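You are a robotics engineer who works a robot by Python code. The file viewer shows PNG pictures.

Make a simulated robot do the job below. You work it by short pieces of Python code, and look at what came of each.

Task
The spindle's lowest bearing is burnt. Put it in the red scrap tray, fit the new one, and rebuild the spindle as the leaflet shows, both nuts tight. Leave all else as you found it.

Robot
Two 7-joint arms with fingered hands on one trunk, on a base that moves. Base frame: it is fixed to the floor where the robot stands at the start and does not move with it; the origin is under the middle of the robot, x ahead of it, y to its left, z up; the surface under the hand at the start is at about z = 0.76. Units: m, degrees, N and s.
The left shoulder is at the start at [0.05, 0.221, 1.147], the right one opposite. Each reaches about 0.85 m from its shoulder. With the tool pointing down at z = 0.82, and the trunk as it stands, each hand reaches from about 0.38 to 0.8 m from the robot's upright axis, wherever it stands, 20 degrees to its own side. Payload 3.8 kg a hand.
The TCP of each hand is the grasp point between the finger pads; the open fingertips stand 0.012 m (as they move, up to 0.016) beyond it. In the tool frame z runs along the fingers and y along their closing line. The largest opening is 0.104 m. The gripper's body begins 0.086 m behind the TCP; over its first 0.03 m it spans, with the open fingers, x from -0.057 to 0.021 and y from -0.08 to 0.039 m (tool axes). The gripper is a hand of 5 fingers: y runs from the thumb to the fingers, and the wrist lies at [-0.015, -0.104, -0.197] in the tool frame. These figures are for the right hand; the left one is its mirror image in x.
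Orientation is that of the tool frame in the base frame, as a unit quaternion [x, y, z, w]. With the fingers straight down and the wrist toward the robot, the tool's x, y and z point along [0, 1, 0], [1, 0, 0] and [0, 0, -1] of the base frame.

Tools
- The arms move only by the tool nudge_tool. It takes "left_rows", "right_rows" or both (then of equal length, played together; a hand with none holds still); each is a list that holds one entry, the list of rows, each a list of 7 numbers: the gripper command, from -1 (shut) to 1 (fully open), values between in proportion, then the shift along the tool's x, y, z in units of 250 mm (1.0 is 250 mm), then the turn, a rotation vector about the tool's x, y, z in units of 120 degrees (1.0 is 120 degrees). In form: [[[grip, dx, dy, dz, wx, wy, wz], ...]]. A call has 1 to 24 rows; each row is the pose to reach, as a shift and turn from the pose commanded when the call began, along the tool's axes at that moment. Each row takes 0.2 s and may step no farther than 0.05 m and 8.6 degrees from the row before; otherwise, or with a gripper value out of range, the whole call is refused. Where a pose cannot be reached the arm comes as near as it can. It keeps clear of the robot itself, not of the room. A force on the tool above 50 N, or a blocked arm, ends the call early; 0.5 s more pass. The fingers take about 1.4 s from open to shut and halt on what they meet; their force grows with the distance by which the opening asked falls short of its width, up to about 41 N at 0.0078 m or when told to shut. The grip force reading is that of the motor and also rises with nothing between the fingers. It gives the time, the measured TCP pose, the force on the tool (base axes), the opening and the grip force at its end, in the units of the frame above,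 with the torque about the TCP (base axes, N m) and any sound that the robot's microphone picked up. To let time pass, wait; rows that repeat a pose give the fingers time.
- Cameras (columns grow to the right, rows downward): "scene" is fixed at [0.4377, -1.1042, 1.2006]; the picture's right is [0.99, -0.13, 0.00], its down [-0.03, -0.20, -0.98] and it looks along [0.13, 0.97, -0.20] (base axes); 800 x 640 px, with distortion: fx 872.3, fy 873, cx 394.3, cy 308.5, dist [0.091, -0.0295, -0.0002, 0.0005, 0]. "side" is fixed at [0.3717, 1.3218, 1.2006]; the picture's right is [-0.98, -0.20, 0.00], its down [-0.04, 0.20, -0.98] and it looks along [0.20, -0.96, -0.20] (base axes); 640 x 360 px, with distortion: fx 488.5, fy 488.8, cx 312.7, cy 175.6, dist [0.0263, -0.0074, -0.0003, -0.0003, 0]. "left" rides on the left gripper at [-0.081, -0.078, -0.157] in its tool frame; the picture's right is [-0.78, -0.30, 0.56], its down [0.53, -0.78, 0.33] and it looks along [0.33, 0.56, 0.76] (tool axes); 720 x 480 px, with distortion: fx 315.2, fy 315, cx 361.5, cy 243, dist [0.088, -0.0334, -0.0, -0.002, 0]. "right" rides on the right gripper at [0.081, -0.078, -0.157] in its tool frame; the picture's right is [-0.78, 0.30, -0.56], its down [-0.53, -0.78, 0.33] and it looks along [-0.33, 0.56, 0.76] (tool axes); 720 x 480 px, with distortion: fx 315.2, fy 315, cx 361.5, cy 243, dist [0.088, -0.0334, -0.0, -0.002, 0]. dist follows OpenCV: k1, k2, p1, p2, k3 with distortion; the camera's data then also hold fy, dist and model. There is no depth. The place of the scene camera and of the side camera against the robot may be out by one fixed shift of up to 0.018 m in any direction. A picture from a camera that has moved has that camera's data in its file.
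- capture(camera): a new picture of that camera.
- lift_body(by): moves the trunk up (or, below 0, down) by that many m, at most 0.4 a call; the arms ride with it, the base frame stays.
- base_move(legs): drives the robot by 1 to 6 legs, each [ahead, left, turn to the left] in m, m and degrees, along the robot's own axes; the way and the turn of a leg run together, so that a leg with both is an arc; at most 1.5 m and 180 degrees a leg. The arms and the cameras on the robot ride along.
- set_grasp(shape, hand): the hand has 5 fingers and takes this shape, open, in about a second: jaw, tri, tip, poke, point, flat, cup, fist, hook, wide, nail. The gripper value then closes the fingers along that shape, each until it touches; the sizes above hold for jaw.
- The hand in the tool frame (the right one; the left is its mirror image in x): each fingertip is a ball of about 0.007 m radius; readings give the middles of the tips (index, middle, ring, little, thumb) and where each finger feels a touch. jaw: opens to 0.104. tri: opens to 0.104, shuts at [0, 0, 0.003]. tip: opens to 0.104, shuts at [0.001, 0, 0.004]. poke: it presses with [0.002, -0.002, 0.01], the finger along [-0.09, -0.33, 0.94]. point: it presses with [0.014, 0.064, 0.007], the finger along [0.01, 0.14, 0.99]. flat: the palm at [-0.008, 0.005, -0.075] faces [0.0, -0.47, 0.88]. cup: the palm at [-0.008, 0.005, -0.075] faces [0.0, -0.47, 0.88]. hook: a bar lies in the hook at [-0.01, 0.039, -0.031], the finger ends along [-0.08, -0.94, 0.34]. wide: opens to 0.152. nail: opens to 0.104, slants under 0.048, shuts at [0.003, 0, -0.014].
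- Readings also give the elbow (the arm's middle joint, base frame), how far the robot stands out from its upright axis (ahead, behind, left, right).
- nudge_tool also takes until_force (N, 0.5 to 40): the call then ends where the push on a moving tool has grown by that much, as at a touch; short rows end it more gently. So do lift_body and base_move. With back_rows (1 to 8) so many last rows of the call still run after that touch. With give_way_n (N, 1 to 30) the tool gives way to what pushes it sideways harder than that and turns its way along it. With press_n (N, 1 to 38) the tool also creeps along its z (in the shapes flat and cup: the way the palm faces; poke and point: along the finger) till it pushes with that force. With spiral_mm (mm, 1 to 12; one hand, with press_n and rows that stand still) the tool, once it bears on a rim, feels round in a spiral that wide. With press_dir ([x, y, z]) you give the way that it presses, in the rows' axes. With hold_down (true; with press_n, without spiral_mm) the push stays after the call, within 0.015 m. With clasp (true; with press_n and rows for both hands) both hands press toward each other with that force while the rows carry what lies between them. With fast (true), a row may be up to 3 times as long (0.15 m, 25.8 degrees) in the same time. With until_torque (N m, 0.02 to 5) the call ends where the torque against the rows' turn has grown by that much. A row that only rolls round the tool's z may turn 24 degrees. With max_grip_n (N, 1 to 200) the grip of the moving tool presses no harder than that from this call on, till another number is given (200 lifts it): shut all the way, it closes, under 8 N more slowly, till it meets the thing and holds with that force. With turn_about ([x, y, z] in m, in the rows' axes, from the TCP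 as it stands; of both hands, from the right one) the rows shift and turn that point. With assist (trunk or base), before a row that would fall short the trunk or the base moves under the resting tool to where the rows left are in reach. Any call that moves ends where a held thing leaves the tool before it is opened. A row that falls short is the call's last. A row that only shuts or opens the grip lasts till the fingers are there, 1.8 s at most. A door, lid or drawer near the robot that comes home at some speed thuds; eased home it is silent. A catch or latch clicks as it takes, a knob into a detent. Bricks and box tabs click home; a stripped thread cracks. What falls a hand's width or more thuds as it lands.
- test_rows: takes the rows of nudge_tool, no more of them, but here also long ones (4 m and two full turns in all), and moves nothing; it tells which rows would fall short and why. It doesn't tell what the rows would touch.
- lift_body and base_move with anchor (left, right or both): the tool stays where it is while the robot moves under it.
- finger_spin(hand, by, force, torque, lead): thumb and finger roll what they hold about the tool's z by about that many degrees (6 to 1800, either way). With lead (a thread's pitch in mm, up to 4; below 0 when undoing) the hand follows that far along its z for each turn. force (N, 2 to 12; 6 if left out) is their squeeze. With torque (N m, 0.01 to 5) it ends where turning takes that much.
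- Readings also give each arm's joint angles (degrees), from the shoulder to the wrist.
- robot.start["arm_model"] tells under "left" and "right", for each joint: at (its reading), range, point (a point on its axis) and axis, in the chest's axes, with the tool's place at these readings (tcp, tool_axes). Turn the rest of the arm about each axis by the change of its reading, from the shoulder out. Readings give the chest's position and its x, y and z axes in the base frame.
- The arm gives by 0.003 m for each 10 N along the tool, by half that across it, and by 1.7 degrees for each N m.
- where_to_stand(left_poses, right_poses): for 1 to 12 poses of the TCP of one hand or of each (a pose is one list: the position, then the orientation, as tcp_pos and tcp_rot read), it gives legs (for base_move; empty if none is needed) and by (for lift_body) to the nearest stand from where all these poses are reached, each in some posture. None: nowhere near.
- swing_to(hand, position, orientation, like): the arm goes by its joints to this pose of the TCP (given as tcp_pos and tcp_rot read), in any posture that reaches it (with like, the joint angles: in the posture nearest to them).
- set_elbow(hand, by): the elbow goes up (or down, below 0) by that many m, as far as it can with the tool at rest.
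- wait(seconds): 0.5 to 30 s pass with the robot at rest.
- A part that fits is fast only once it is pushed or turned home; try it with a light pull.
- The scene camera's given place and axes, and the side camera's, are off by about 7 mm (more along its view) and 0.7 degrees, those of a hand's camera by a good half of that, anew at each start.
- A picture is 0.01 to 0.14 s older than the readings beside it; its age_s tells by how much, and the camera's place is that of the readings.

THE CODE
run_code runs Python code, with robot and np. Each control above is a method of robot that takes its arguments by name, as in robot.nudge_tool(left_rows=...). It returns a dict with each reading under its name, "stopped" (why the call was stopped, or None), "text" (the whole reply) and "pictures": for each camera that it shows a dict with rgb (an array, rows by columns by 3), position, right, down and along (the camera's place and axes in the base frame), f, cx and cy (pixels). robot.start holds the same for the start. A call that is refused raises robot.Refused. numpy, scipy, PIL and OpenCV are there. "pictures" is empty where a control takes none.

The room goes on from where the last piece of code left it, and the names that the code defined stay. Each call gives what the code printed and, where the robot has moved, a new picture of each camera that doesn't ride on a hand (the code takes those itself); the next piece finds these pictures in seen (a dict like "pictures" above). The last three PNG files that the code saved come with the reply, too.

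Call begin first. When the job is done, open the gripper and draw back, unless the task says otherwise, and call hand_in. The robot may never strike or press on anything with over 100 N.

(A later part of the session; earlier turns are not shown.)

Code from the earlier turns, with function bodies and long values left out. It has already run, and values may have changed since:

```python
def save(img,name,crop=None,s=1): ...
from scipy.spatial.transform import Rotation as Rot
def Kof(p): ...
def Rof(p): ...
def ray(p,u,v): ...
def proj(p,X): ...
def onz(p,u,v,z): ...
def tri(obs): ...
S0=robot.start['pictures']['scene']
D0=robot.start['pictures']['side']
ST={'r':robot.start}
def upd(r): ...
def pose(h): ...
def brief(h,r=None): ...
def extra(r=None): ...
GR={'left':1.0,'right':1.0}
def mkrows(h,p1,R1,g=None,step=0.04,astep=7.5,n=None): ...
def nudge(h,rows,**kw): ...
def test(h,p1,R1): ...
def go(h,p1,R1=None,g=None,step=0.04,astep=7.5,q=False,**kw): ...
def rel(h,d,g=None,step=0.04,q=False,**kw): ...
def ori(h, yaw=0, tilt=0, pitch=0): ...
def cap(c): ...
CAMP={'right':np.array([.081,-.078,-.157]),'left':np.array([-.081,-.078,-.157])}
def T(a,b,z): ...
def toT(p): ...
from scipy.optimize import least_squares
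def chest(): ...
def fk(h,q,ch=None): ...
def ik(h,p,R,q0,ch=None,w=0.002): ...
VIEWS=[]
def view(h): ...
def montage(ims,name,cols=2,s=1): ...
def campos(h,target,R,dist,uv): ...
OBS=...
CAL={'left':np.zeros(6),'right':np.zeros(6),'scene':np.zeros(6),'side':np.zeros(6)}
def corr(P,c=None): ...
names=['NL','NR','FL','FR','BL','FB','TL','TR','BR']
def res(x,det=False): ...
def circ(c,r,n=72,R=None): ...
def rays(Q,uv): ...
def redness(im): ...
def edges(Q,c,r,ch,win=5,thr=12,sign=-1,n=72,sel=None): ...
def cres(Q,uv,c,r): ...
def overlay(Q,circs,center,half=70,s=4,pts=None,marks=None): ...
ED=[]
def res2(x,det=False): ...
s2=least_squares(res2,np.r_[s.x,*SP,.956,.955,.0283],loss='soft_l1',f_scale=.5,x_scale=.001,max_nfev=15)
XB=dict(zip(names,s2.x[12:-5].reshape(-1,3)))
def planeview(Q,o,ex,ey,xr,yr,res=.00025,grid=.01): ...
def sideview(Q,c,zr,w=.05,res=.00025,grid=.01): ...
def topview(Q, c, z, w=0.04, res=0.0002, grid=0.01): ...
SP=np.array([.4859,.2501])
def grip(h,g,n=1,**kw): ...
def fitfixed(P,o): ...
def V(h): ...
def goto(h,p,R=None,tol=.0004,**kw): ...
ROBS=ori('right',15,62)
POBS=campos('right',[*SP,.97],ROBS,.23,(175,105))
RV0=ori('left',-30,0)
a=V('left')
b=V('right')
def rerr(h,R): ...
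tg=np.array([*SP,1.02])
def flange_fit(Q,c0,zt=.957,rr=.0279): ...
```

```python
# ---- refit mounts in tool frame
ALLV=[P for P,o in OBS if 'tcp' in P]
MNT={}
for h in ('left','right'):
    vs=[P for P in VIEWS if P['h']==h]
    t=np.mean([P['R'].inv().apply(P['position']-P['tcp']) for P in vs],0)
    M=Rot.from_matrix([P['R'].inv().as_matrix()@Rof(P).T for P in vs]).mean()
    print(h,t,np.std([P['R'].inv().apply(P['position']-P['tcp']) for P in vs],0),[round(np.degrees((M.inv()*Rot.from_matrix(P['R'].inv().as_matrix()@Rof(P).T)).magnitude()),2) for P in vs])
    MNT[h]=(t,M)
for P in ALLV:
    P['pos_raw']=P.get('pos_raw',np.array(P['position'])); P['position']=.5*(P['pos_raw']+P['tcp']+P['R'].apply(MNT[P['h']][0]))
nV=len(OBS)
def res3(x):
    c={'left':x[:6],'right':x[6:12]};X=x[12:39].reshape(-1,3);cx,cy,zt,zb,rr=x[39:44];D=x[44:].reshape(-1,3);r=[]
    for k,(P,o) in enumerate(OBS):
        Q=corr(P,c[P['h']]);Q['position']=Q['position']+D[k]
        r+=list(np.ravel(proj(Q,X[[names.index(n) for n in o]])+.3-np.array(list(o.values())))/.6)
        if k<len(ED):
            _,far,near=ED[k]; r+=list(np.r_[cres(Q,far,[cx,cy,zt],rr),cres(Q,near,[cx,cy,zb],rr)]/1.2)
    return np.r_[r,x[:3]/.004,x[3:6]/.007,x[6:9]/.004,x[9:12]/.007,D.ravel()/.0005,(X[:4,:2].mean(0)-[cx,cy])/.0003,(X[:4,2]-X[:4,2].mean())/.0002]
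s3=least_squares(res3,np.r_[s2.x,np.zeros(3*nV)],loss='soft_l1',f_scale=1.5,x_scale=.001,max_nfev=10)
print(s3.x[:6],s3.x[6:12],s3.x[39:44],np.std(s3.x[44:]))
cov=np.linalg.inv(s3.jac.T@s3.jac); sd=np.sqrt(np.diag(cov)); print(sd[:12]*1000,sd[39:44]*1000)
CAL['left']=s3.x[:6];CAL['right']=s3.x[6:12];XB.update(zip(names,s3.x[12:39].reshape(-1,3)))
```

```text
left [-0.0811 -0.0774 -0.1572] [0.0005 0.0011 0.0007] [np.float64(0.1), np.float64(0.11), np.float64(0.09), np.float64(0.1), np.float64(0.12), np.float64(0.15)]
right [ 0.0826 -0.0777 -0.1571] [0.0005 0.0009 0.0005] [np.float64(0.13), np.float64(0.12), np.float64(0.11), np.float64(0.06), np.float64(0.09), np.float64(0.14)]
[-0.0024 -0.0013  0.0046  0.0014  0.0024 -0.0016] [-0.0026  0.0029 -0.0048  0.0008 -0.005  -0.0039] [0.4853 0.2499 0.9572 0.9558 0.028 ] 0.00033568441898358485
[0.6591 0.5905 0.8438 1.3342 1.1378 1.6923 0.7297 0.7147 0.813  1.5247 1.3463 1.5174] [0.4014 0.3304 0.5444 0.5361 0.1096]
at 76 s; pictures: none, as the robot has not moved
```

```python
SP=np.array([.4854,.2499])
KF={h:dict(p=np.array(ST['r'][h+'_tcp_pos'],float),R=Rot.from_quat(ST['r'][h+'_tcp_rot']),v=.6**2,vr=.2**2,last=np.array(ST['r'][h+'_tcp_pos'],float)) for h in ('left','right')}
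KF['left']['p']=tg+np.array([.0001,-.0008,-.0012]); KF['left']['v']=.3**2
def meas(h): r=ST['r']; return np.array(r[h+'_tcp_pos'],float), Rot.from_quat(r[h+'_tcp_rot'])
def pose(h): return KF[h]['p'].copy(),KF[h]['R']
def defl(h):
    F=np.array(ST['r'][h+'_force'],float); z=meas(h)[1].apply([0,0,1])
    if np.linalg.norm(F)<2.5: return np.zeros(3)
    return .00015*F+.00015*(F@z)*z
def kupd(h,reset=False):
    k=KF[h];p,R=meas(h);pc=p-defl(h)
    if reset or np.linalg.norm(pc-k['p'])>.004 or np.degrees((R*k['R'].inv()).magnitude())>2.0:
        if not reset: print('   (filter reset, off by',((pc-k['p'])*1000).round(1),round(np.degrees((R*k['R'].inv()).magnitude()),1),')')
        k.update(p=pc,R=R,v=.65**2,vr=.25**2,last=p);return
    if np.linalg.norm(p-k['last'])<.00045: return
    k['last']=p; load=np.linalg.norm(ST['r'][h+'_force'])
    g=k['v']/(k['v']+.65**2+(load*.1)**2);k['p']=k['p']+g*(pc-k['p']);k['v']*=1-g
    g=k['vr']/(k['vr']+.2**2+(load*.05)**2+(2*np.linalg.norm(ST['r'][h+'_moment']))**2);k['R']=Rot.from_rotvec(g*(R*k['R'].inv()).as_rotvec())*k['R'];k['vr']*=1-g
def nudge(h,rows,**kw):
    rows=[[float(x) for x in r_] for r_ in rows]
    r=upd(robot.nudge_tool(**{h+'_rows':[rows]},**kw)); GR[h]=rows[-1][0]
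    k=KF[h]; d=np.array(rows[-1][1:4])*.25; w=np.radians(np.array(rows[-1][4:])*120)
    k['p']=k['p']+k['R'].apply(d);k['R']=k['R']*Rot.from_rotvec(w)
    k['v']+=(np.linalg.norm(d)*2)**2+.05**2;k['vr']+=.02**2+(np.linalg.norm(w)*.1)**2
    if r['stopped'] or any(x in kw for x in ('press_n','give_way_n','turn_about','assist')): kupd(h,True)
    else: kupd(h)
    return r
def other(r,*hs):
    upd(r)
    for h in hs: kupd(h,True)
    return r
def brief(h,r=None):
    r=r or ST['r']
    print(h[0].upper(),'t=%.0f'%r['clock'],'cmd',(pose(h)[0]*1000).round(1),'meas',(np.array(r[h+'_tcp_pos'])*1000).round(1),'F',r[h+'_force'],'M',r[h+'_moment'],'open',r[h+'_opening'],'gf',r[h+'_grasp_force'],'stop:',r['stopped'])
def extra(r=None):
    r=r or ST['r']
    skip=('clock','left_tcp','right_tcp','left_force:','right_force:','left_moment','right_moment','left_opening','right_opening','left_grasp_force','right_grasp_force','left_shape','right_shape','left_fingertips','right_fingertips','left_joint','right_joint','left_elbow','right_elbow','trunk travel','robot x','stands out','chest','left joints allow','right joints allow')
    t=[s for s in r['text'].split('\n') if not s.startswith(skip)]
    if t: print('   |',' | '.join(t))
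def V(h):
    P=cap(h); P['h']=h
    if h in ('left','right'):
        p,R=pose(h); P['tcp'],P['R']=p+defl(h),meas(h)[1]
        P['position']=P['tcp']+P['R'].apply(MNT[h][0])
    return corr(P)
def goto(h,p,R=None,tol=.0003,**kw):
    R=pose(h)[1] if R is None else R; p=np.array(p,float)
    r=go(h,p,R,q=True,**kw)
    for k in range(2):
        if r['stopped']: break
        p0,R0_=pose(h)
        if np.linalg.norm(p0-p)<tol and np.degrees((R0_.inv()*R).magnitude())<.15: break
        r=go(h,p,R,q=True)
    brief(h); extra(); return r
def tips(h='left'):
    p,R=pose(h); return p+defl(h)+R.apply(np.array(ST['r'][h+'_fingertips']))
def force(h='left',t=.6):
    r=upd(robot.wait(seconds=t)); return np.array(r[h+'_force']),np.array(r[h+'_moment'])
goto('left',[*SP,1.0],RV0)
goto('left',[*SP,.9745],RV0,step=.01,until_force=4)
print(tips()[[0,4]],force())
a=V('left');b=V('right')
montage([overlay(a,[([*SP,.9775],.016)],[*SP,.97],90,4,marks=tips()[[0,4]]),overlay(b,[([*SP,.9775],.016)],[*SP,.97],90,4,marks=tips()[[0,4]])],'a.png',2)
```

```text
L t=77 cmd [ 485.1  249.9 1000.1] meas [ 483.5  249.8 1000.4] F [0.4, 1.1, -0.3] M [0.0, -0.02, 0.01] open 0.0502 gf 0.1 stop: None
L t=79 cmd [485.6 249.9 974.7] meas [486.6 250.2 975.7] F [-0.6, -0.2, 0.6] M [0.0, -0.01, 0.0] open 0.0502 gf 0.0 stop: None
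[[0.5144 0.234  0.9705]
 [0.4566 0.2668 0.9717]] (array([-0.8,  0.7, -0.5]), array([0.01, 0.  , 0.02]))
at 79 s; pictures: scene, side, a.png
```

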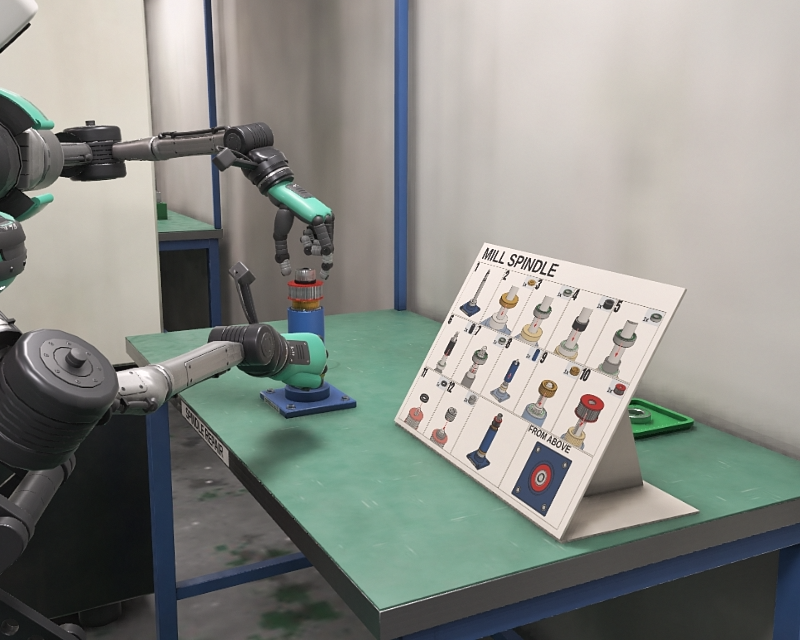

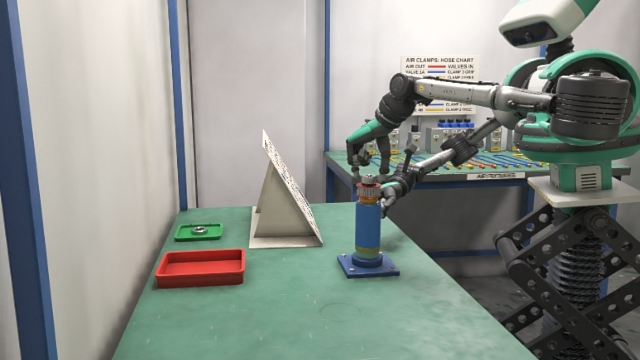

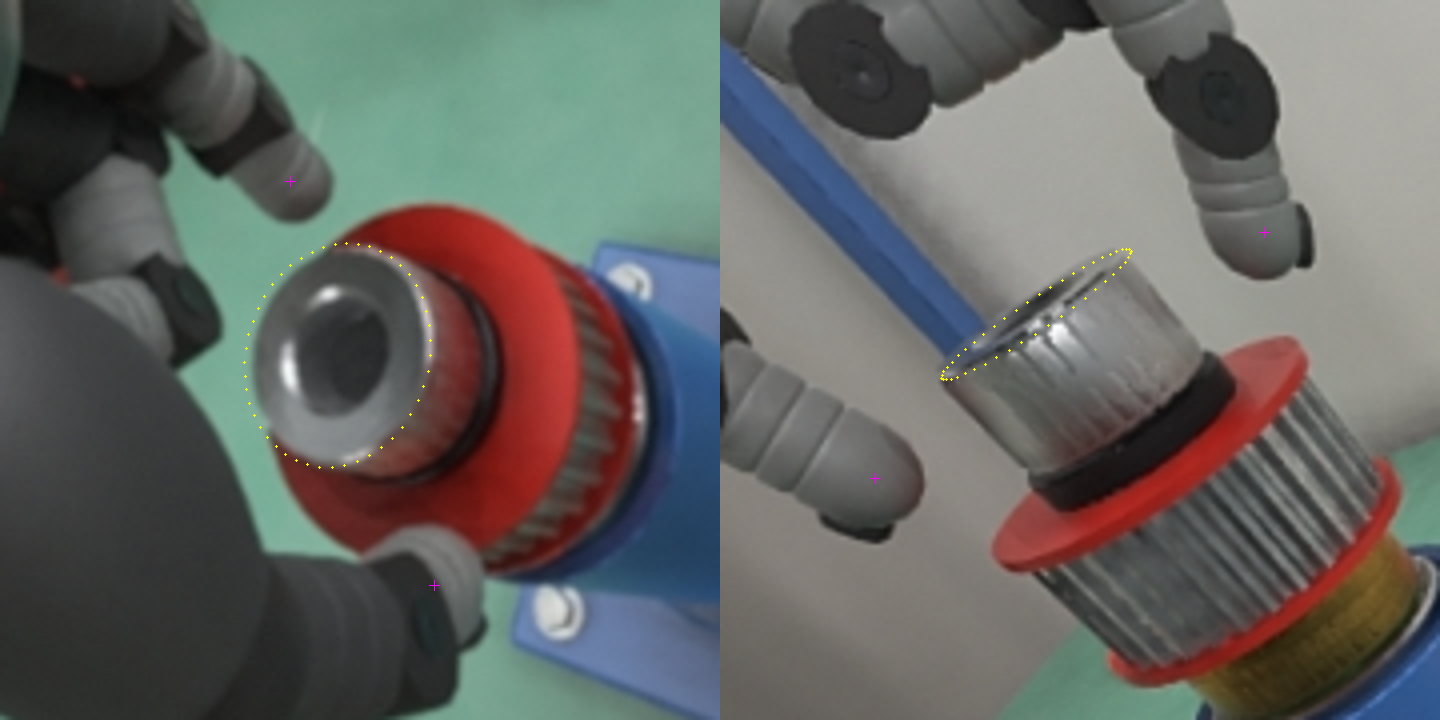

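```python
grip('left',-1,1,max_grip_n=8); brief('left'); extra(); print(force(), ST['r']['left_fingertips'])
grip('left',-1,2,max_grip_n=30); brief('left'); extra(); print(force(), ST['r']['left_fingertips'])
for k in range(8):
    nudge('left',[[-1,0,0,0,0,0,-1.5/120]]*2); print(k,ST['r']['left_moment'],ST['r']['left_force'],ST['r']['left_opening'],ST['r']['stopped'],(np.array(ST['r']['left_fingertips'])[[0,4]]*1000).round(1).tolist()); extra()
    if ST['r']['stopped'] or abs(ST['r']['left_moment'][2])>0.9: break
a=V('left');b=V('right')
montage([overlay(a,[],[*SP,.97],90,4),overlay(b,[],[*SP,.97],90,4)],'a.png',2)
```

```text
L t=81 cmd [485.6 249.9 974.7] meas [486.9 250.1 975.5] F [1.2, 0.0, 0.6] M [0.01, 0.0, 0.03] open 0.0256 gf 7.8 stop: None
   | left_mean force: [0.47, -0.07, 0.01] | left_touch: [[-0.001, 0.0156, 0.004], -, -, -, [-0.0002, -0.016, 0.0028]] | right_mean force: [0.2, 0.01, -0.12]
(array([ 0.4, -0.5,  0.3]), array([-0.03,  0.  ,  0.02])) [[-0.0003, 0.0191, 0.0039], [0.008, -0.0032, -0.0578], [0.0243, -0.007, -0.0651], [0.0366, -0.0069, -0.0701], [-0.0004, -0.0208, 0.003]]
L t=82 cmd [485.6 249.9 974.7] meas [486.4 250.4 975.5] F [-0.4, -0.2, -0.7] M [-0.03, -0.01, 0.04] open 0.0216 gf 30.2 stop: None
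   | left_mean force: [0.62, 0.03, 0.12] | left_touch: [[0.0002, 0.0154, 0.0046], -, -, -, [-0.0002, -0.0155, 0.0036]] | right_mean force: [-0.23, 0.18, 0.13]
(array([-0.1,  1.3,  0.6]), array([-0.02, -0.02,  0.02])) [[-0.0003, 0.0191, 0.0039], [0.0077, -0.0022, -0.0595], [0.0248, -0.0037, -0.0645], [0.0366, -0.0069, -0.0701], [-0.0003, -0.0189, 0.0029]]
0 [0.0, 0.02, 0.01] [-0.9, 0.8, 1.3] 0.0214 None [[-0.3, 19.1, 3.9], [0.3, -20.9, 2.7]]
   | left_touch: [[0.0004, 0.0156, 0.0038], -, -, -, [0.0012, -0.0148, 0.0028]]
1 [-0.01, 0.01, 0.0] [-1.5, 0.5, 0.5] 0.0214 None [[-0.3, 19.1, 3.9], [0.9, -18.6, 2.4]]
   | left_touch: [[-0.0001, 0.0154, 0.004], -, -, -, [0.0009, -0.0144, 0.0018]]
2 [-0.01, -0.02, -0.03] [-1.5, 1.9, 0.5] 0.0211 None [[-0.3, 19.1, 3.9], [1.8, -18.8, 3.1]]
   | left_touch: [[0.0005, 0.0155, 0.0046], -, -, -, [0.002, -0.0152, 0.0033]]
3 [0.02, 0.02, -0.03] [-0.6, 1.7, 1.8] 0.0211 None [[-0.3, 19.1, 3.9], [1.8, -18.8, 3.1]]
   | left_touch: [[-0.0003, 0.0147, 0.0042], -, -, -, [0.0027, -0.0155, 0.003]]
4 [0.02, 0.03, -0.11] [-1.5, 0.8, 3.6] 0.0211 None [[-0.3, 19.1, 3.9], [1.8, -18.8, 3.1]]
   | left_touch: [[-0.0002, 0.0156, 0.0039], -, -, -, [0.0022, -0.0151, 0.003]]
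5 [0.03, -0.04, -0.14] [-2.3, 0.8, 2.3] 0.0211 None [[-0.1, 18.3, 4.3], [2.0, -19.1, 2.3]]
   | left_touch: [[0.0001, 0.0149, 0.0043], -, -, -, [0.0021, -0.0149, 0.0035]]
6 [-0.03, -0.03, -0.19] [-1.1, 0.8, 1.1] 0.021 None [[-1.3, 17.6, 3.8], [3.3, -19.6, 1.6]]
   | left_touch: [[0.0004, 0.0154, 0.0038], -, -, -, [0.0033, -0.015, 0.0024]]
7 [-0.01, 0.0, -0.24] [-1.4, 0.9, 3.2] 0.0211 None [[-1.3, 17.6, 3.8], [3.3, -19.6, 1.6]]
   | left_touch: [[0.0, 0.0149, 0.0038], -, -, -, [0.0023, -0.0157, 0.0025]]
at 88 s; pictures: scene, side, a.png
```

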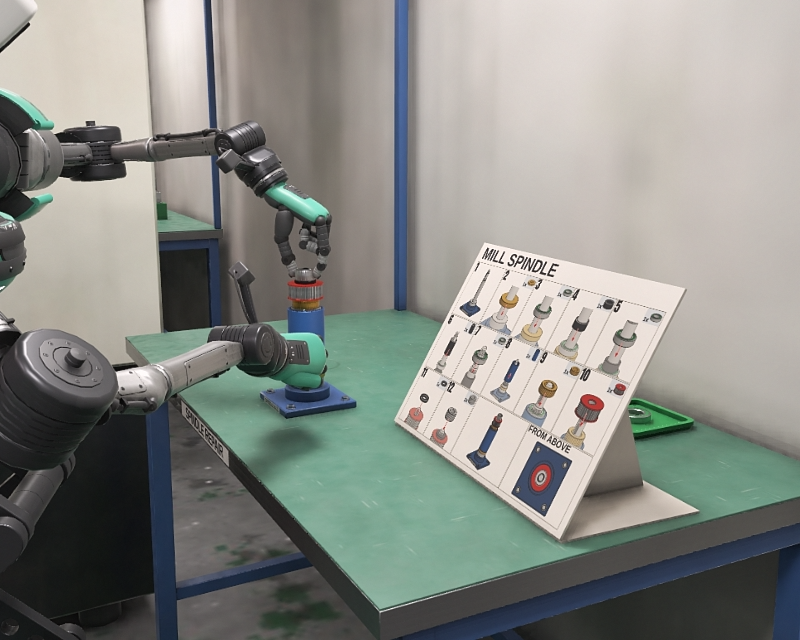

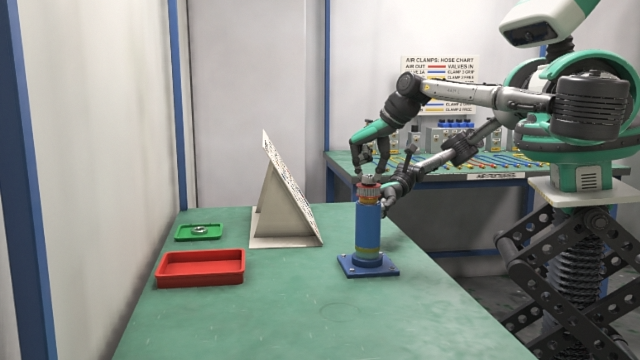

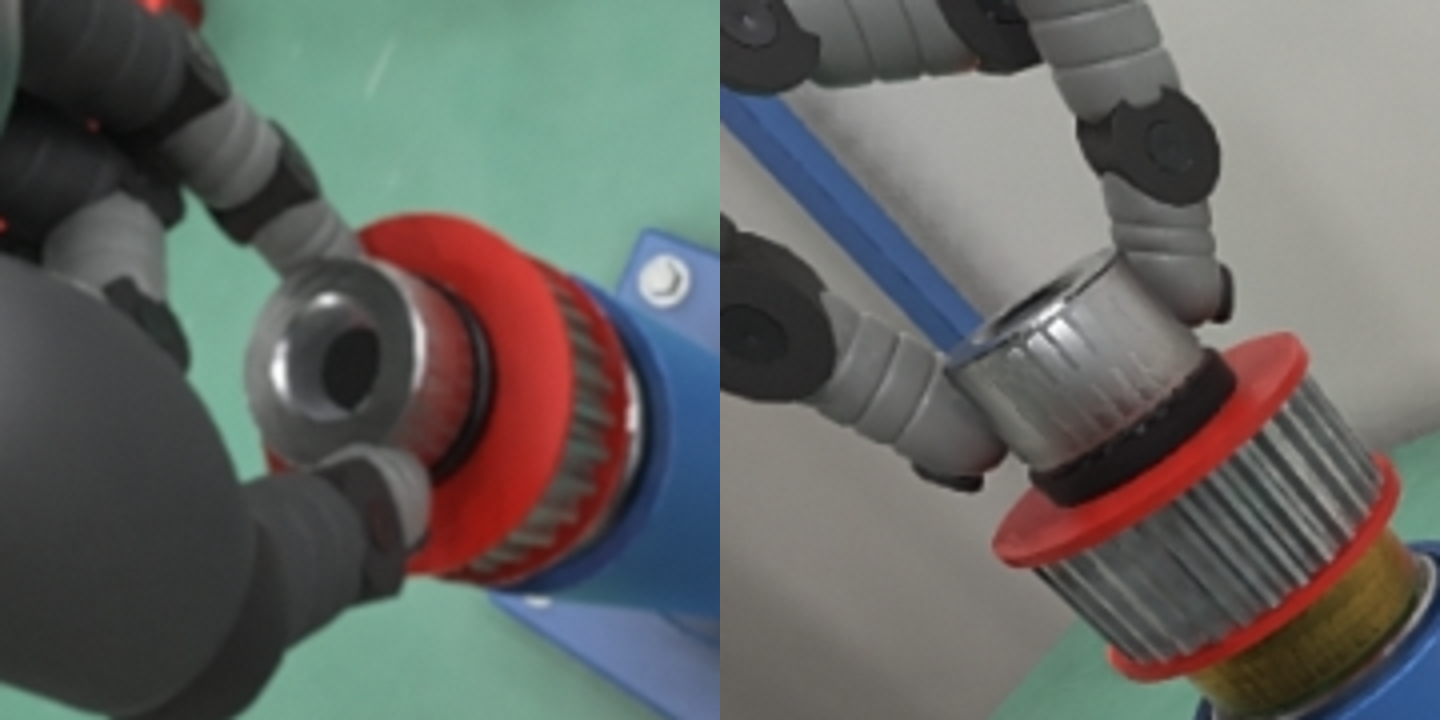

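```python
def touch(h='left'):
    for s in ST['r']['text'].split('\n'):
        if s.startswith(h+'_touch'): return s
def sound():
    return [s for s in ST['r']['text'].split('\n') if 'sound' in s.lower() or 'hear' in s.lower()]
pk=0
for k in range(12):
    nudge('left',[[-1,0,0,0,0,0,-2/120]]*2); m=-ST['r']['left_moment'][2]; pk=max(pk,m)
    print(k,ST['r']['left_moment'],ST['r']['left_force'],ST['r']['left_opening'],ST['r']['stopped'],touch(),sound())
    if ST['r']['stopped'] or m>0.9 or m<pk*.4: break
a=V('left');b=V('right')
montage([overlay(a,[],[*SP,.97],90,4),overlay(b,[],[*SP,.97],90,4)],'a.png',2)
```

```text
0 [0.01, 0.04, -0.29] [-0.7, 2.1, 1.5] 0.0211 None left_touch: [[-0.0003, 0.0154, 0.0045], -, -, -, [0.0027, -0.0143, 0.0021]] []
1 [0.01, 0.02, -0.32] [-2.9, 1.8, 1.9] 0.0208 None left_touch: [[-0.0007, 0.0147, 0.0042], -, -, -, [0.002, -0.0143, 0.0018]] []
2 [0.0, -0.01, -0.32] [-0.6, 2.7, 1.2] 0.0211 None left_touch: [[0.0001, 0.0145, 0.004], -, -, -, [-0.0001, -0.0157, 0.003]] []
3 [0.03, -0.02, -0.02] [-0.5, 7.6, 1.7] 0.0204 None left_touch: [[-0.0015, 0.0147, 0.0041], -, -, -, [-0.0091, -0.014, 0.0015]] []
at 90 s; pictures: scene, side, a.png
```

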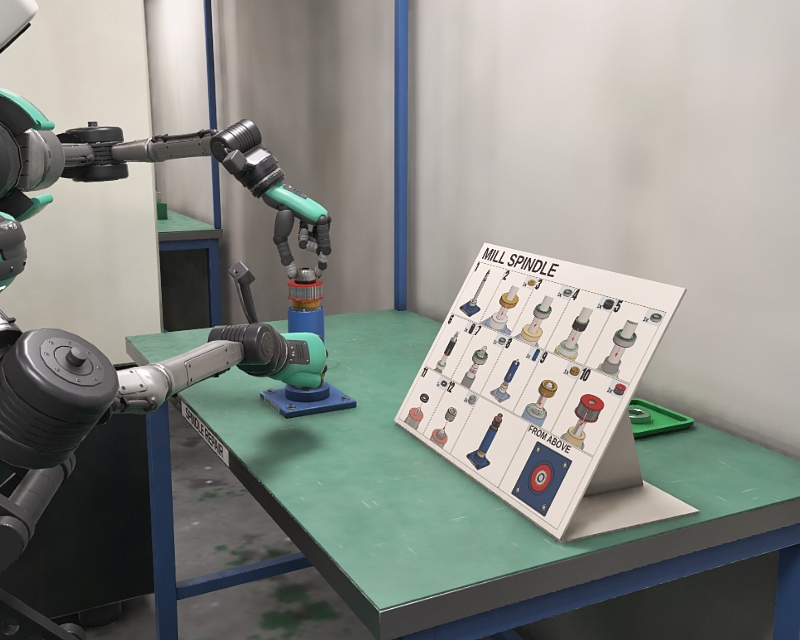

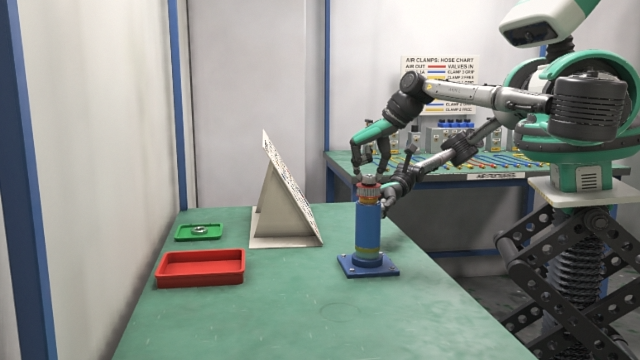

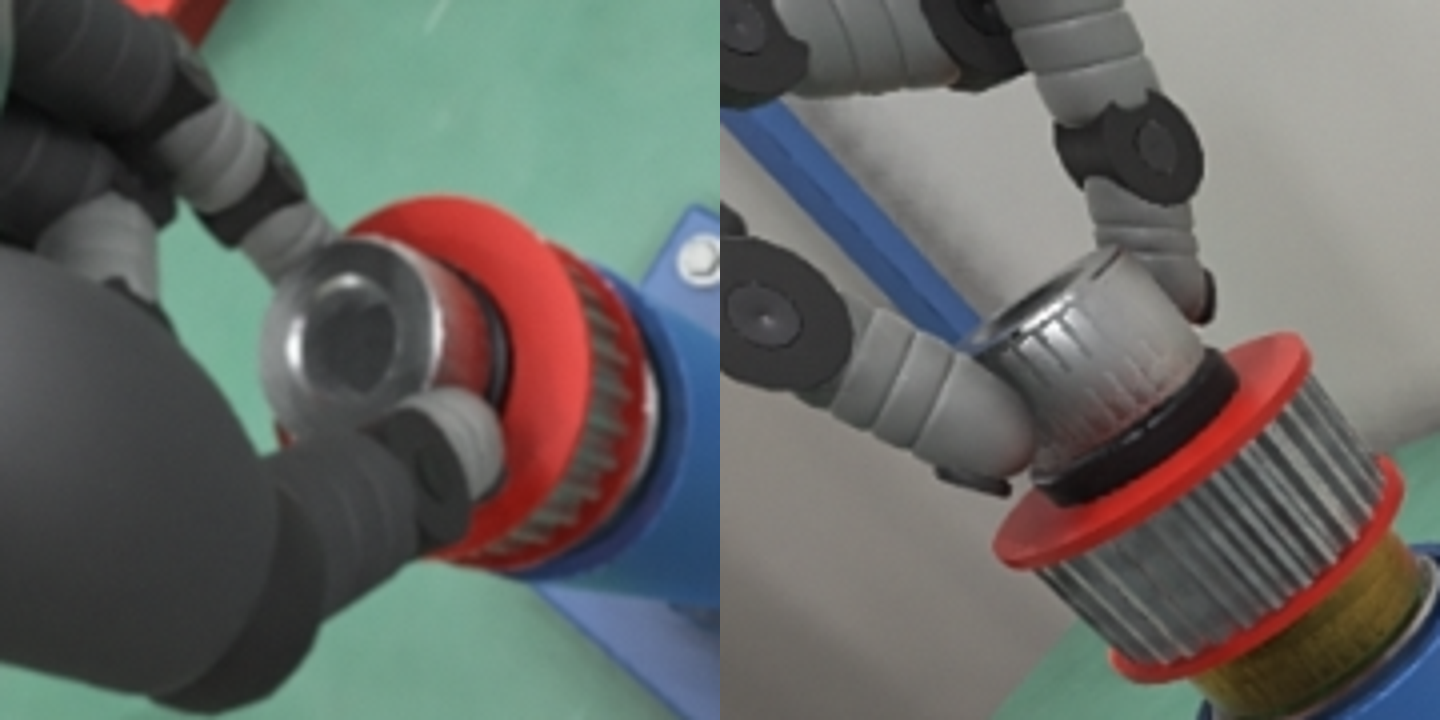

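```python
grip('left',-0.1,2)
goto('left',[*SP,.9745],RV0)
b0=V('right')
r=other(robot.finger_spin(hand='left',by=-360,force=6,lead=-2),'left'); brief('left'); extra()
b=V('right');a=V('left')
montage([sideview(b0,SP,(.92,1.0),.04,.000125,.005),sideview(b,SP,(.92,1.0),.04,.000125,.005)],'a.png',2)
```

```text
L t=94 cmd [485.3 249.9 974.6] meas [484.5 249.8 975.3] F [0.5, 0.1, 0.8] M [-0.02, 0.0, 0.02] open 0.0462 gf 0.2 stop: None
L t=132 cmd [485.4 250.4 979.9] meas [485.4 250.4 979.9] F [0.2, 0.6, 0.1] M [-0.03, 0.01, 0.01] open 0.0362 gf 0.0 stop: None
   | left_mean force: [-0.17, -0.15, -0.06] | right_mean force: [-0.17, 0.17, 0.0] | fingers rolled: -360.0 | strokes: 4
at 132 s; pictures: scene, side, a.png
```

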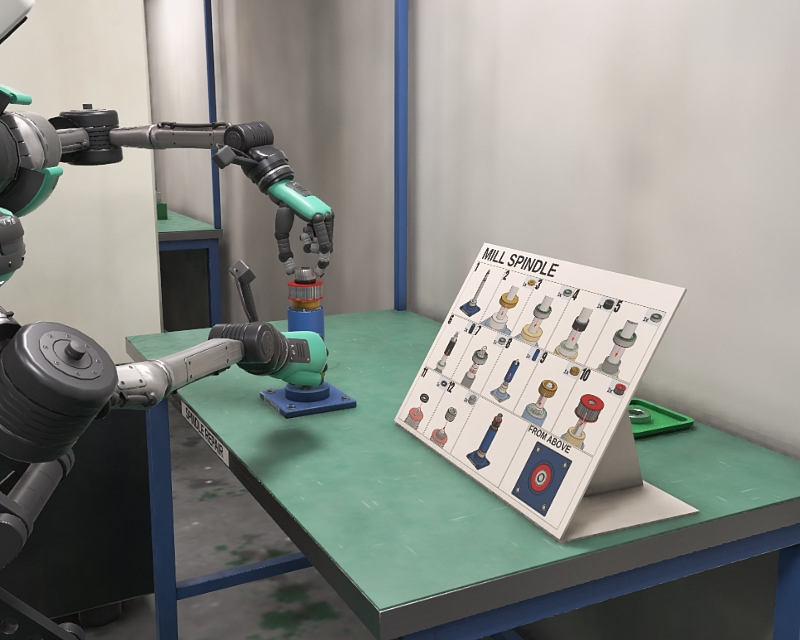

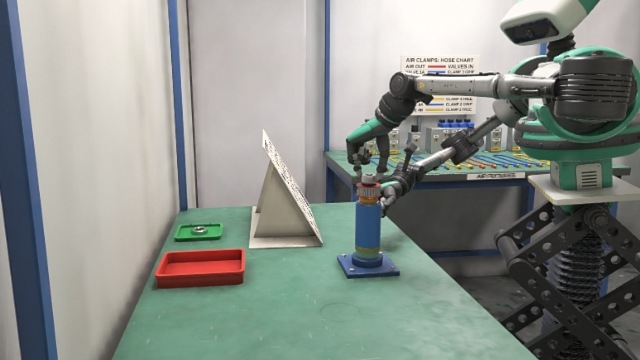

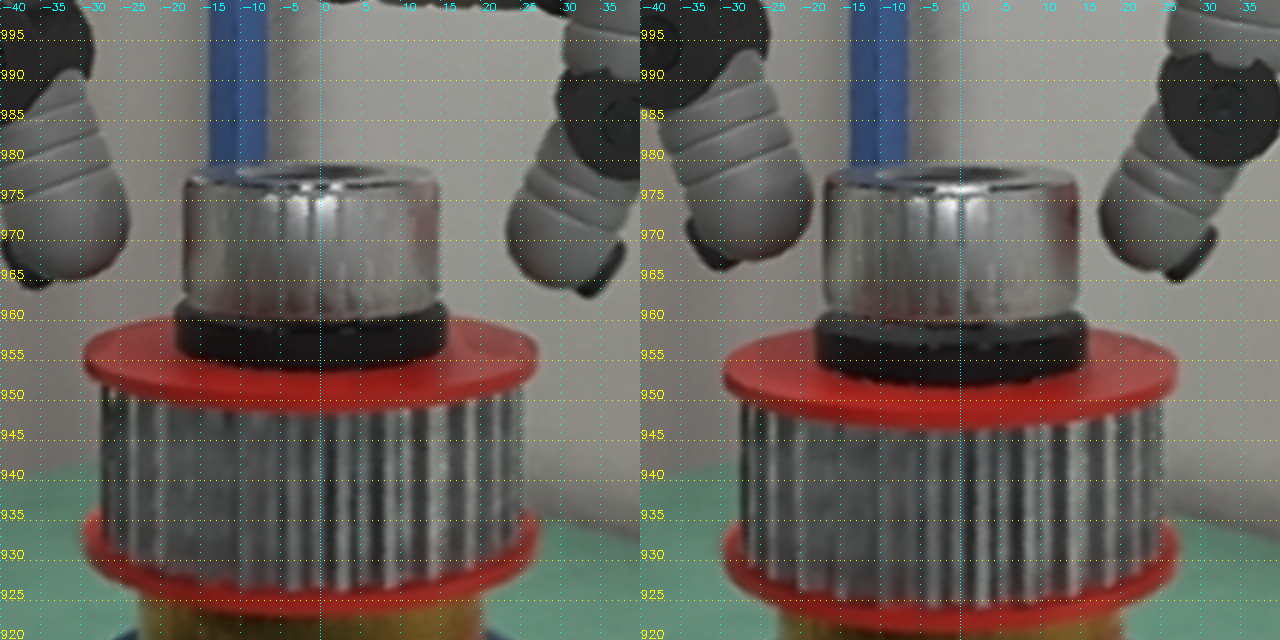

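```python
print(ST['r']['chest position'],ST['r']['chest axes'],ST['r']['right_tcp_pos'],pose('right')[0],ST['r']['left_joint angles'],ST['r']['right_joint angles'])
def other(r,*hs):
    upd(r)
    for h in ('left','right'):
        if h in hs: kupd(h,True)
        else: KF[h]['v']+=1.5**2; kupd(h)
    return r
kupd('right',True)
goto('left',[*SP,.9765],RV0)
r=other(robot.finger_spin(hand='left',by=-720,force=6,lead=-2),'left'); brief('left'); extra()
print(ST['r']['chest position'],ST['r']['right_tcp_pos'])
b=V('right');a=V('left')
montage([sideview(b,SP,(.92,1.0),.04,.000125,.005),overlay(a,[],[*SP,.97],80,4)],'a.png',2)
```

```text
[0.0081, -0.0003, 1.1597] [[0.9912, 0.0, -0.1322], [0.0, 1.0, -0.0001], [0.1322, 0.0001, 0.9912]] [0.4527, 0.1562, 0.8549] [0.4524 0.1544 0.8532] [116.3, 78.7, -106.4, 118.5, 87.9, -53.4, 11.3] [52.2, 28.3, -74.8, 98.7, -134.6, 19.5, -102.7]
L t=134 cmd [485.2 249.6 976.5] meas [484.5 248.7 976.6] F [0.3, 1.0, -0.4] M [-0.06, 0.0, 0.03] open 0.0448 gf 0.1 stop: None
L t=198 cmd [487.7 249.8 982.7] meas [487.7 249.8 982.7] F [0.3, 0.1, 0.7] M [-0.03, -0.04, -0.02] open 0.0352 gf 0.0 stop: None
   | left_mean force: [-0.18, -0.19, -0.25] | right_mean force: [0.09, 0.0, -0.04] | fingers rolled: -720.0 | strokes: 6
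[0.0041, 0.0008, 1.175] [0.4547, 0.1559, 0.8582]
at 198 s; pictures: scene, side, a.png
```

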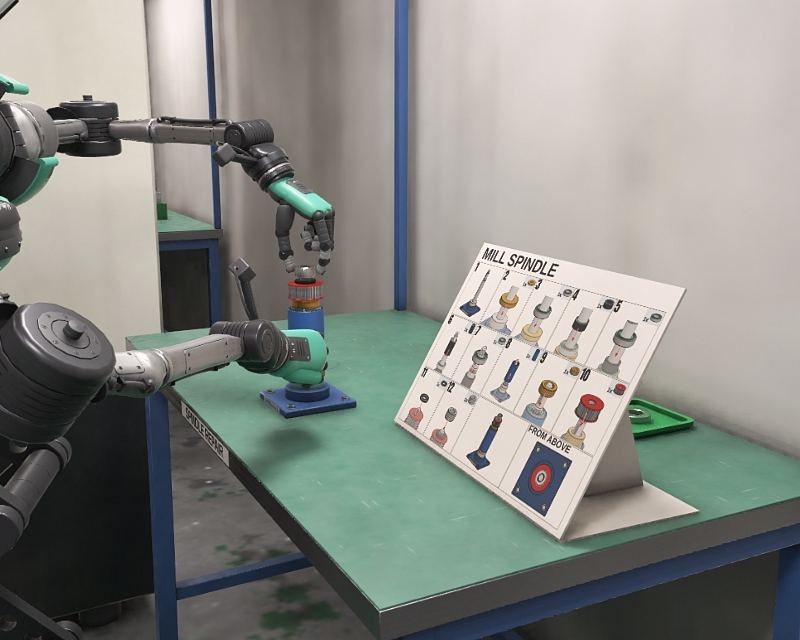

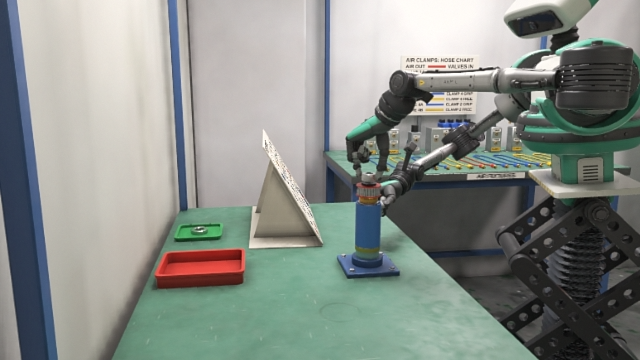

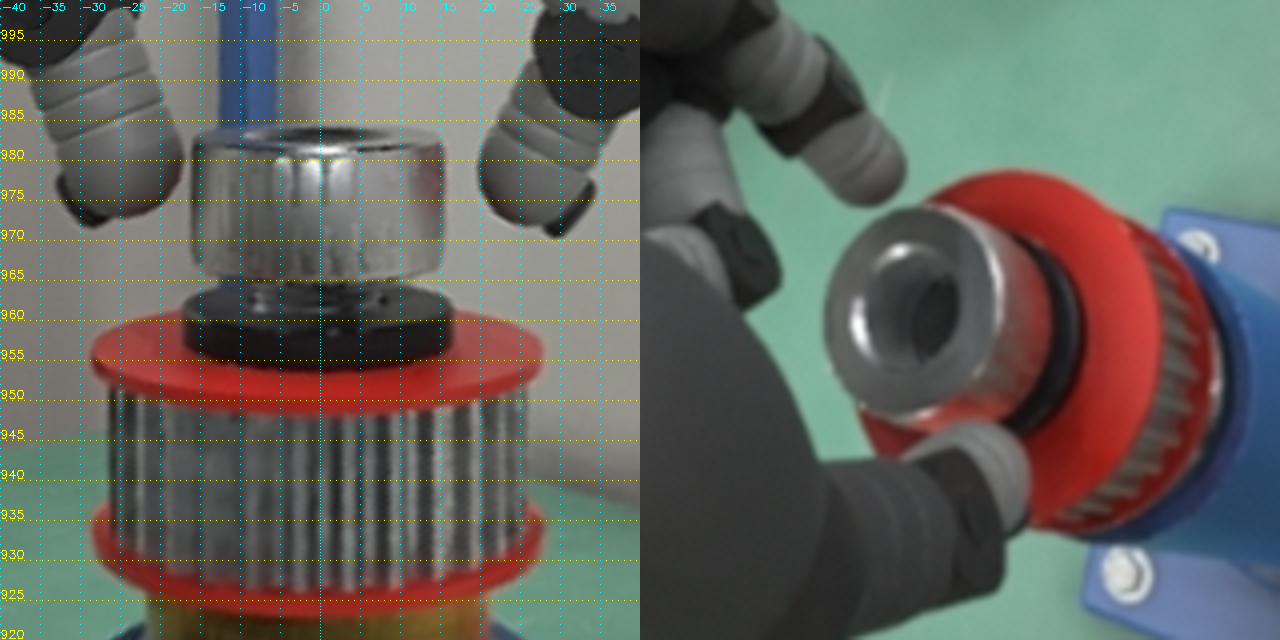

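```python
GR['left']=-0.2
goto('left',[*SP,.9795],RV0)
r=other(robot.finger_spin(hand='left',by=-400,force=6,lead=-2),'left'); brief('left'); extra()
print(ST['r']['chest position'],ST['r']['right_tcp_pos'])
b=V('right');a=V('left')
montage([sideview(b,SP,(.93,1.01),.04,.000125,.005),overlay(a,[],[*SP,.97],80,4)],'a.png',2)
```

```text
L t=199 cmd [485.2 249.7 979.4] meas [484.8 249.4 979.2] F [0.3, -0.3, -0.9] M [0.02, -0.03, -0.03] open 0.0395 gf 0.0 stop: None
L t=233 cmd [484.1 250.3 986.7] meas [484.1 250.3 986.7] F [0.4, 0.0, 0.2] M [-0.02, 0.0, -0.03] open 0.0257 gf 5.9 stop: it has come off its thread and is still held
   | left_touch: [[0.0007, 0.0146, 0.0037], -, -, -, [0.0007, -0.0165, 0.0032]] | fingers rolled: -400.0 | strokes: 4 | stopped: it has come off its thread and is still held
[0.0041, 0.0008, 1.175] [0.4547, 0.1559, 0.8581]
at 233 s; pictures: scene, side, a.png
```

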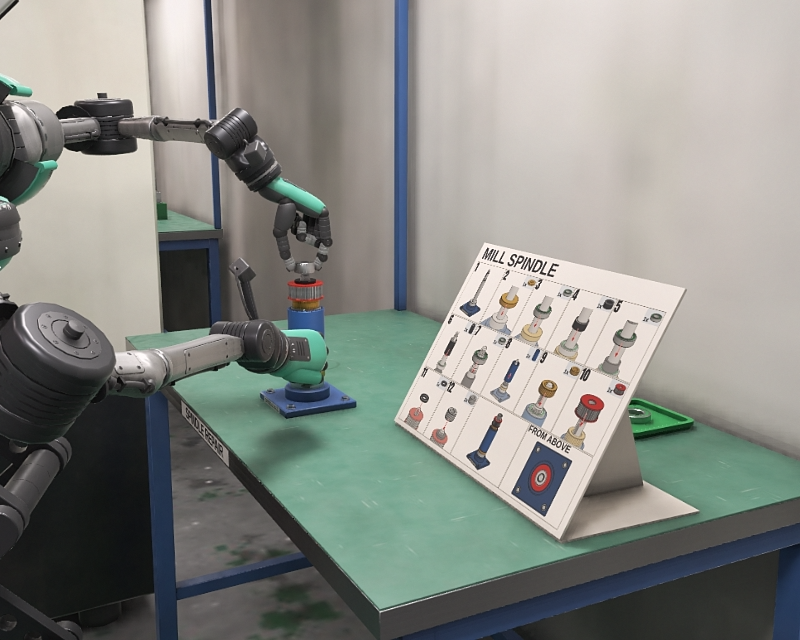

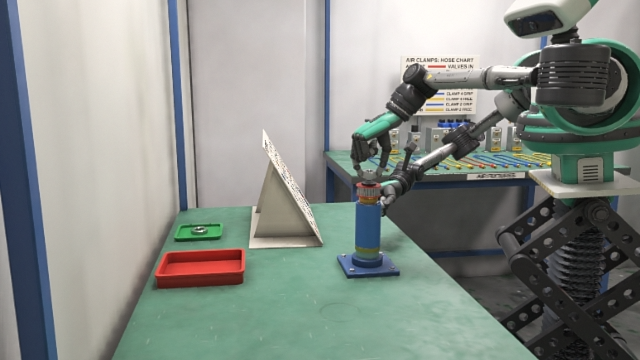

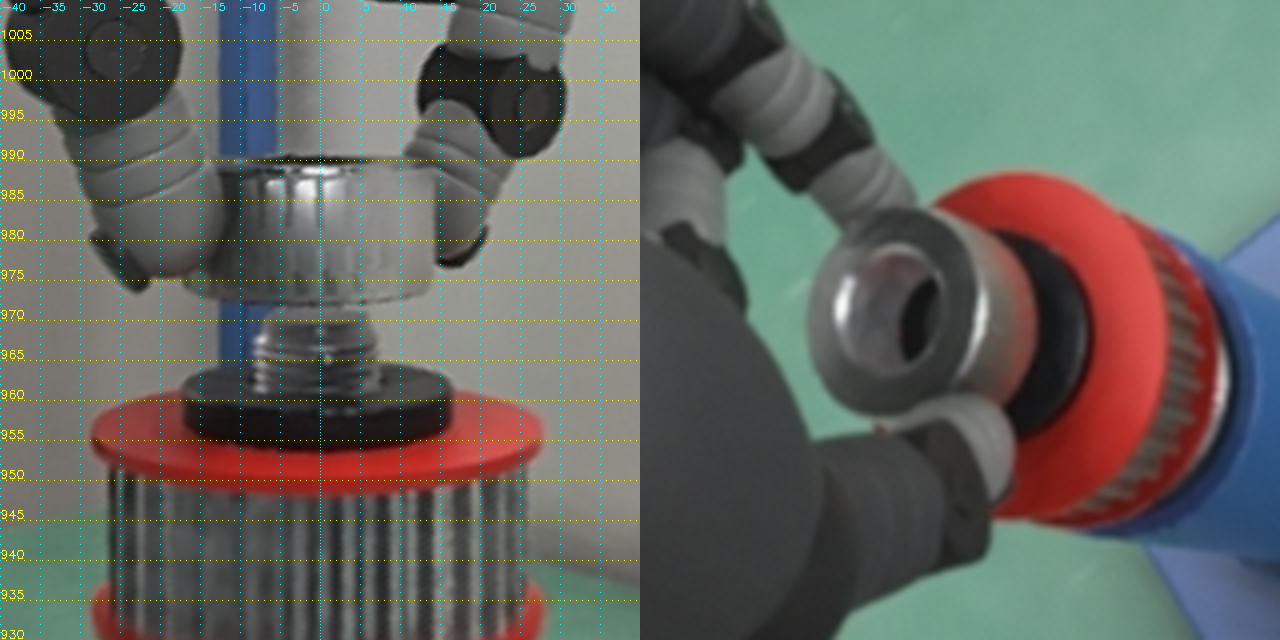

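```python
def yawof(h='left'):
    y=pose(h)[1].apply([0,1,0]); return np.degrees(np.arctan2(y[1],y[0]))
print(yawof())
GR['left']=-1
rel('left',[0,0,.04],step=.01,max_grip_n=7)
SLOT={'nut':(.11,.75),'washer':(.11,.86),'pulley':(.11,.97),'lock':(.22,.75),'b3':(.22,.87),'long':(.22,.99),'b2':(.34,.76),'short':(.34,.90),'housing':(.15,1.10)}
q0=np.array(ST['r']['left_joint angles'])
for n,(a_,b_) in SLOT.items():
    p=T(a_,b_,.775 if n!='housing' else .85); out=[]
    for tilt in (0,30):
        for yaw in (-30,0,30):
            q,e,m=ik('left',p,ori('left',yaw,tilt),q0); out.append('%d/%d: %s'%(tilt,yaw,'%.0f'%m if e<.01 else 'X'))
    print(n,p,out)
a=V('left');b=V('right')
montage([overlay(a,[],pose('left')[0],80,4),overlay(b,[],[*SP,.99],80,4)],'a.png',2)
```

```text
10.461675721826321
L t=234 cmd [ 485.4  249.5 1026.7] meas [ 486.7  248.6 1026.7] F [0.1, 0.1, -1.0] M [-0.01, 0.03, -0.04] open 0.0258 gf 6.9 stop: None
   | left_touch: [[-0.0011, 0.0142, 0.0041], -, -, -, [-0.0004, -0.0158, 0.0033]]
nut [0.3684 0.3764 0.775 ] ['0/-30: 29', '0/0: 19', '0/30: 15', '30/-30: 29', '30/0: 15', '30/30: 22']
washer [0.3307 0.4798 0.775 ] ['0/-30: 32', '0/0: 29', '0/30: 21', '30/-30: 35', '30/0: 44', '30/30: 34']
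pulley [0.2931 0.5831 0.775 ] ['0/-30: 21', '0/0: 30', '0/30: 35', '30/-30: 23', '30/0: 3', '30/30: 40']
lock [0.4717 0.414  0.775 ] ['0/-30: 52', '0/0: 41', '0/30: 36', '30/-30: 40', '30/0: 40', '30/30: 42']
b3 [0.4307 0.5268 0.775 ] ['0/-30: 41', '0/0: 51', '0/30: 43', '30/-30: 20', '30/0: 25', '30/30: 50']
long [0.3896 0.6395 0.775 ] ['0/-30: 33', '0/0: 19', '0/30: 50', '30/-30: X', '30/0: X', '30/30: 53']
b2 [0.5811 0.4645 0.775 ] ['0/-30: 50', '0/0: 68', '0/30: 65', '30/-30: X', '30/0: 36', '30/30: 69']
short [0.5332 0.596  0.775 ] ['0/-30: X', '0/0: 50', '0/30: 64', '30/-30: X', '30/0: X', '30/30: 44']
housing [0.2862 0.719  0.85  ] ['0/-30: 5', '0/0: 30', '0/30: 34', '30/-30: X', '30/0: X', '30/30: 18']
at 234 s; pictures: scene, side, a.png
```

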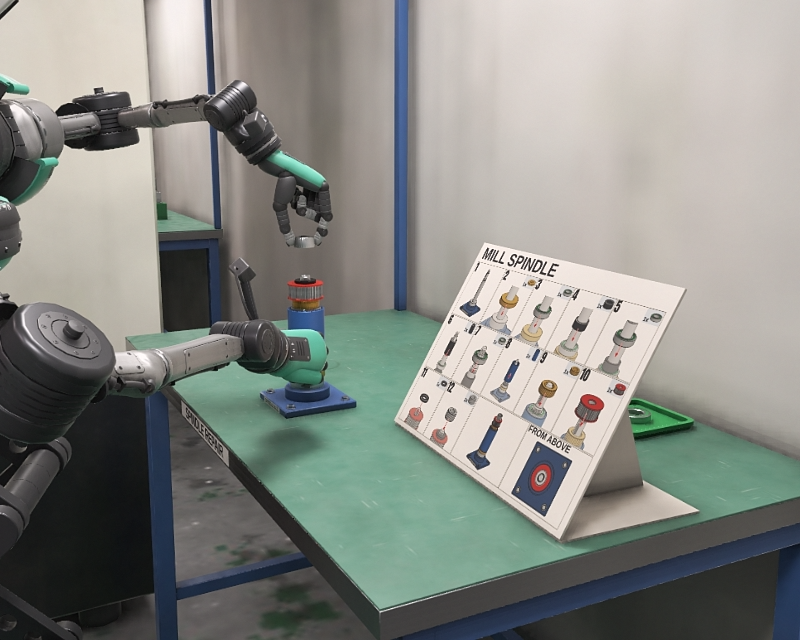

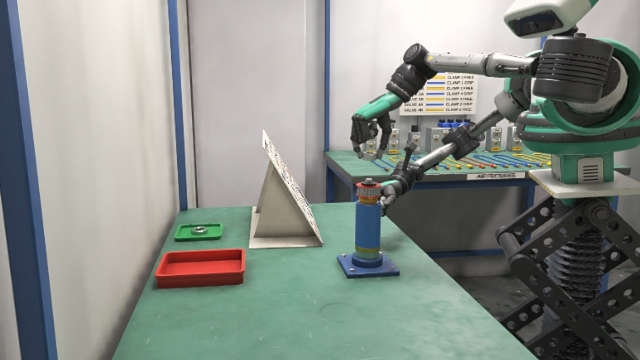

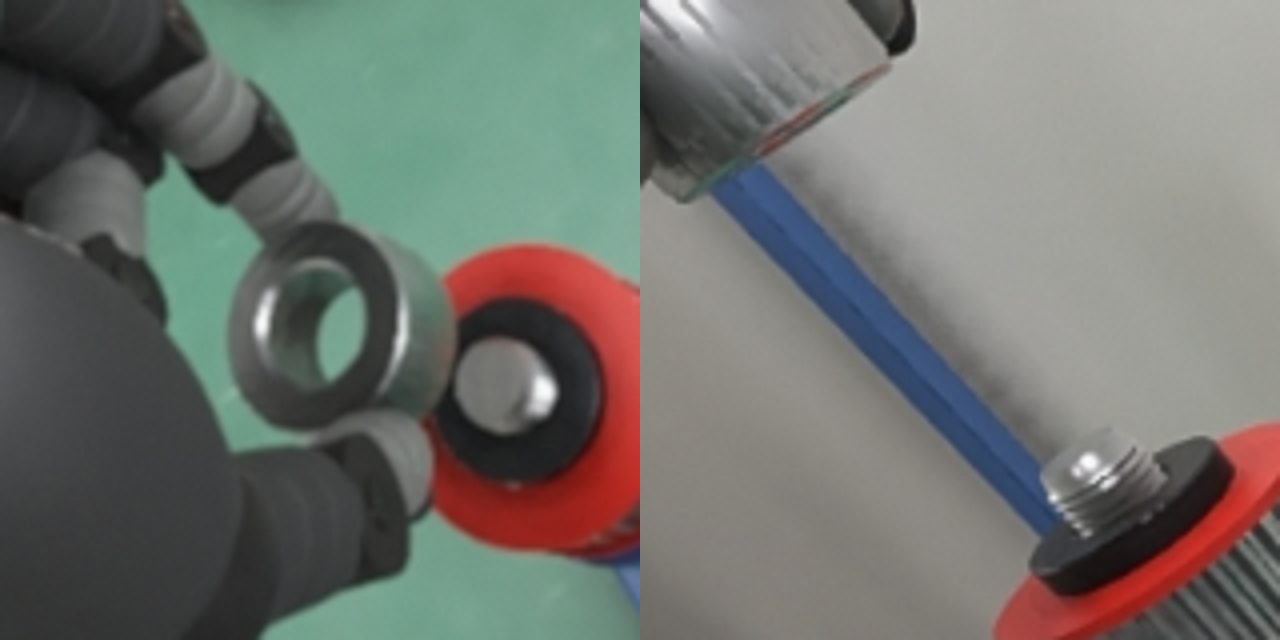

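```python
PL={}
def down(h,dz,f=3,step=.002,**kw):
    n=int(np.ceil(dz/step)); p0=pose(h)[0]
    r=nudge(h,mkrows(h,p0-[0,0,dz],pose(h)[1],n=min(n,24)),until_force=f,**kw); brief(h); extra(); return r
p=T(*SLOT['nut'],0); R=ori('left',10,0)
go('left',p+[0,0,1.02],R,step=.03)
goto('left',p+[0,0,.795],R,step=.03)
a=V('left')
down('left',.03,3)
print(force())
montage([overlay(a,[],pose('left')[0],80,4),overlay(V('left'),[],pose('left')[0],80,4)],'a.png',2)
```

```text
L t=236 cmd [ 368.1  377.5 1020.1] meas [ 367.8  378.8 1020.3] F [0.6, 0.1, -0.2] M [0.02, 0.0, -0.03] open 0.0247 gf 6.8 stop: None
   | left_touch: [[-0.0003, 0.0137, 0.004], -, -, -, [0.0, -0.0162, 0.0029]]
L t=240 cmd [368.4 376.3 795.2] meas [368.4 375.9 795.7] F [0.2, 0.0, -0.5] M [0.03, -0.02, -0.03] open 0.0246 gf 7.2 stop: None
   | left_touch: [[0.0006, 0.0141, 0.004], -, -, -, [-0.0009, -0.0159, 0.0028]]
L t=243 cmd [369.1 375.9 772.3] meas [369.1 375.9 772.3] F [-0.3, -0.1, -0.3] M [0.0, 0.01, 0.01] open 0.0256 gf 7.1 stop: stopped in row 13 (left hand): the force on the tool changed by as much as was asked; the commanded pose now lies on the row's line, as far along as the tool got
   | left_touch: [[0.0007, 0.014, 0.0043], -, -, -, [-0.0009, -0.0156, 0.003]] | stopped in row 13 (left hand): the force on the tool changed by as much as was asked; the commanded pose now lies on the row's line, as far along as the tool got
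(array([ 0. , -0.4, -1.2]), array([-0.01, -0.02,  0.01]))
at 243 s; pictures: scene, side, a.png
```

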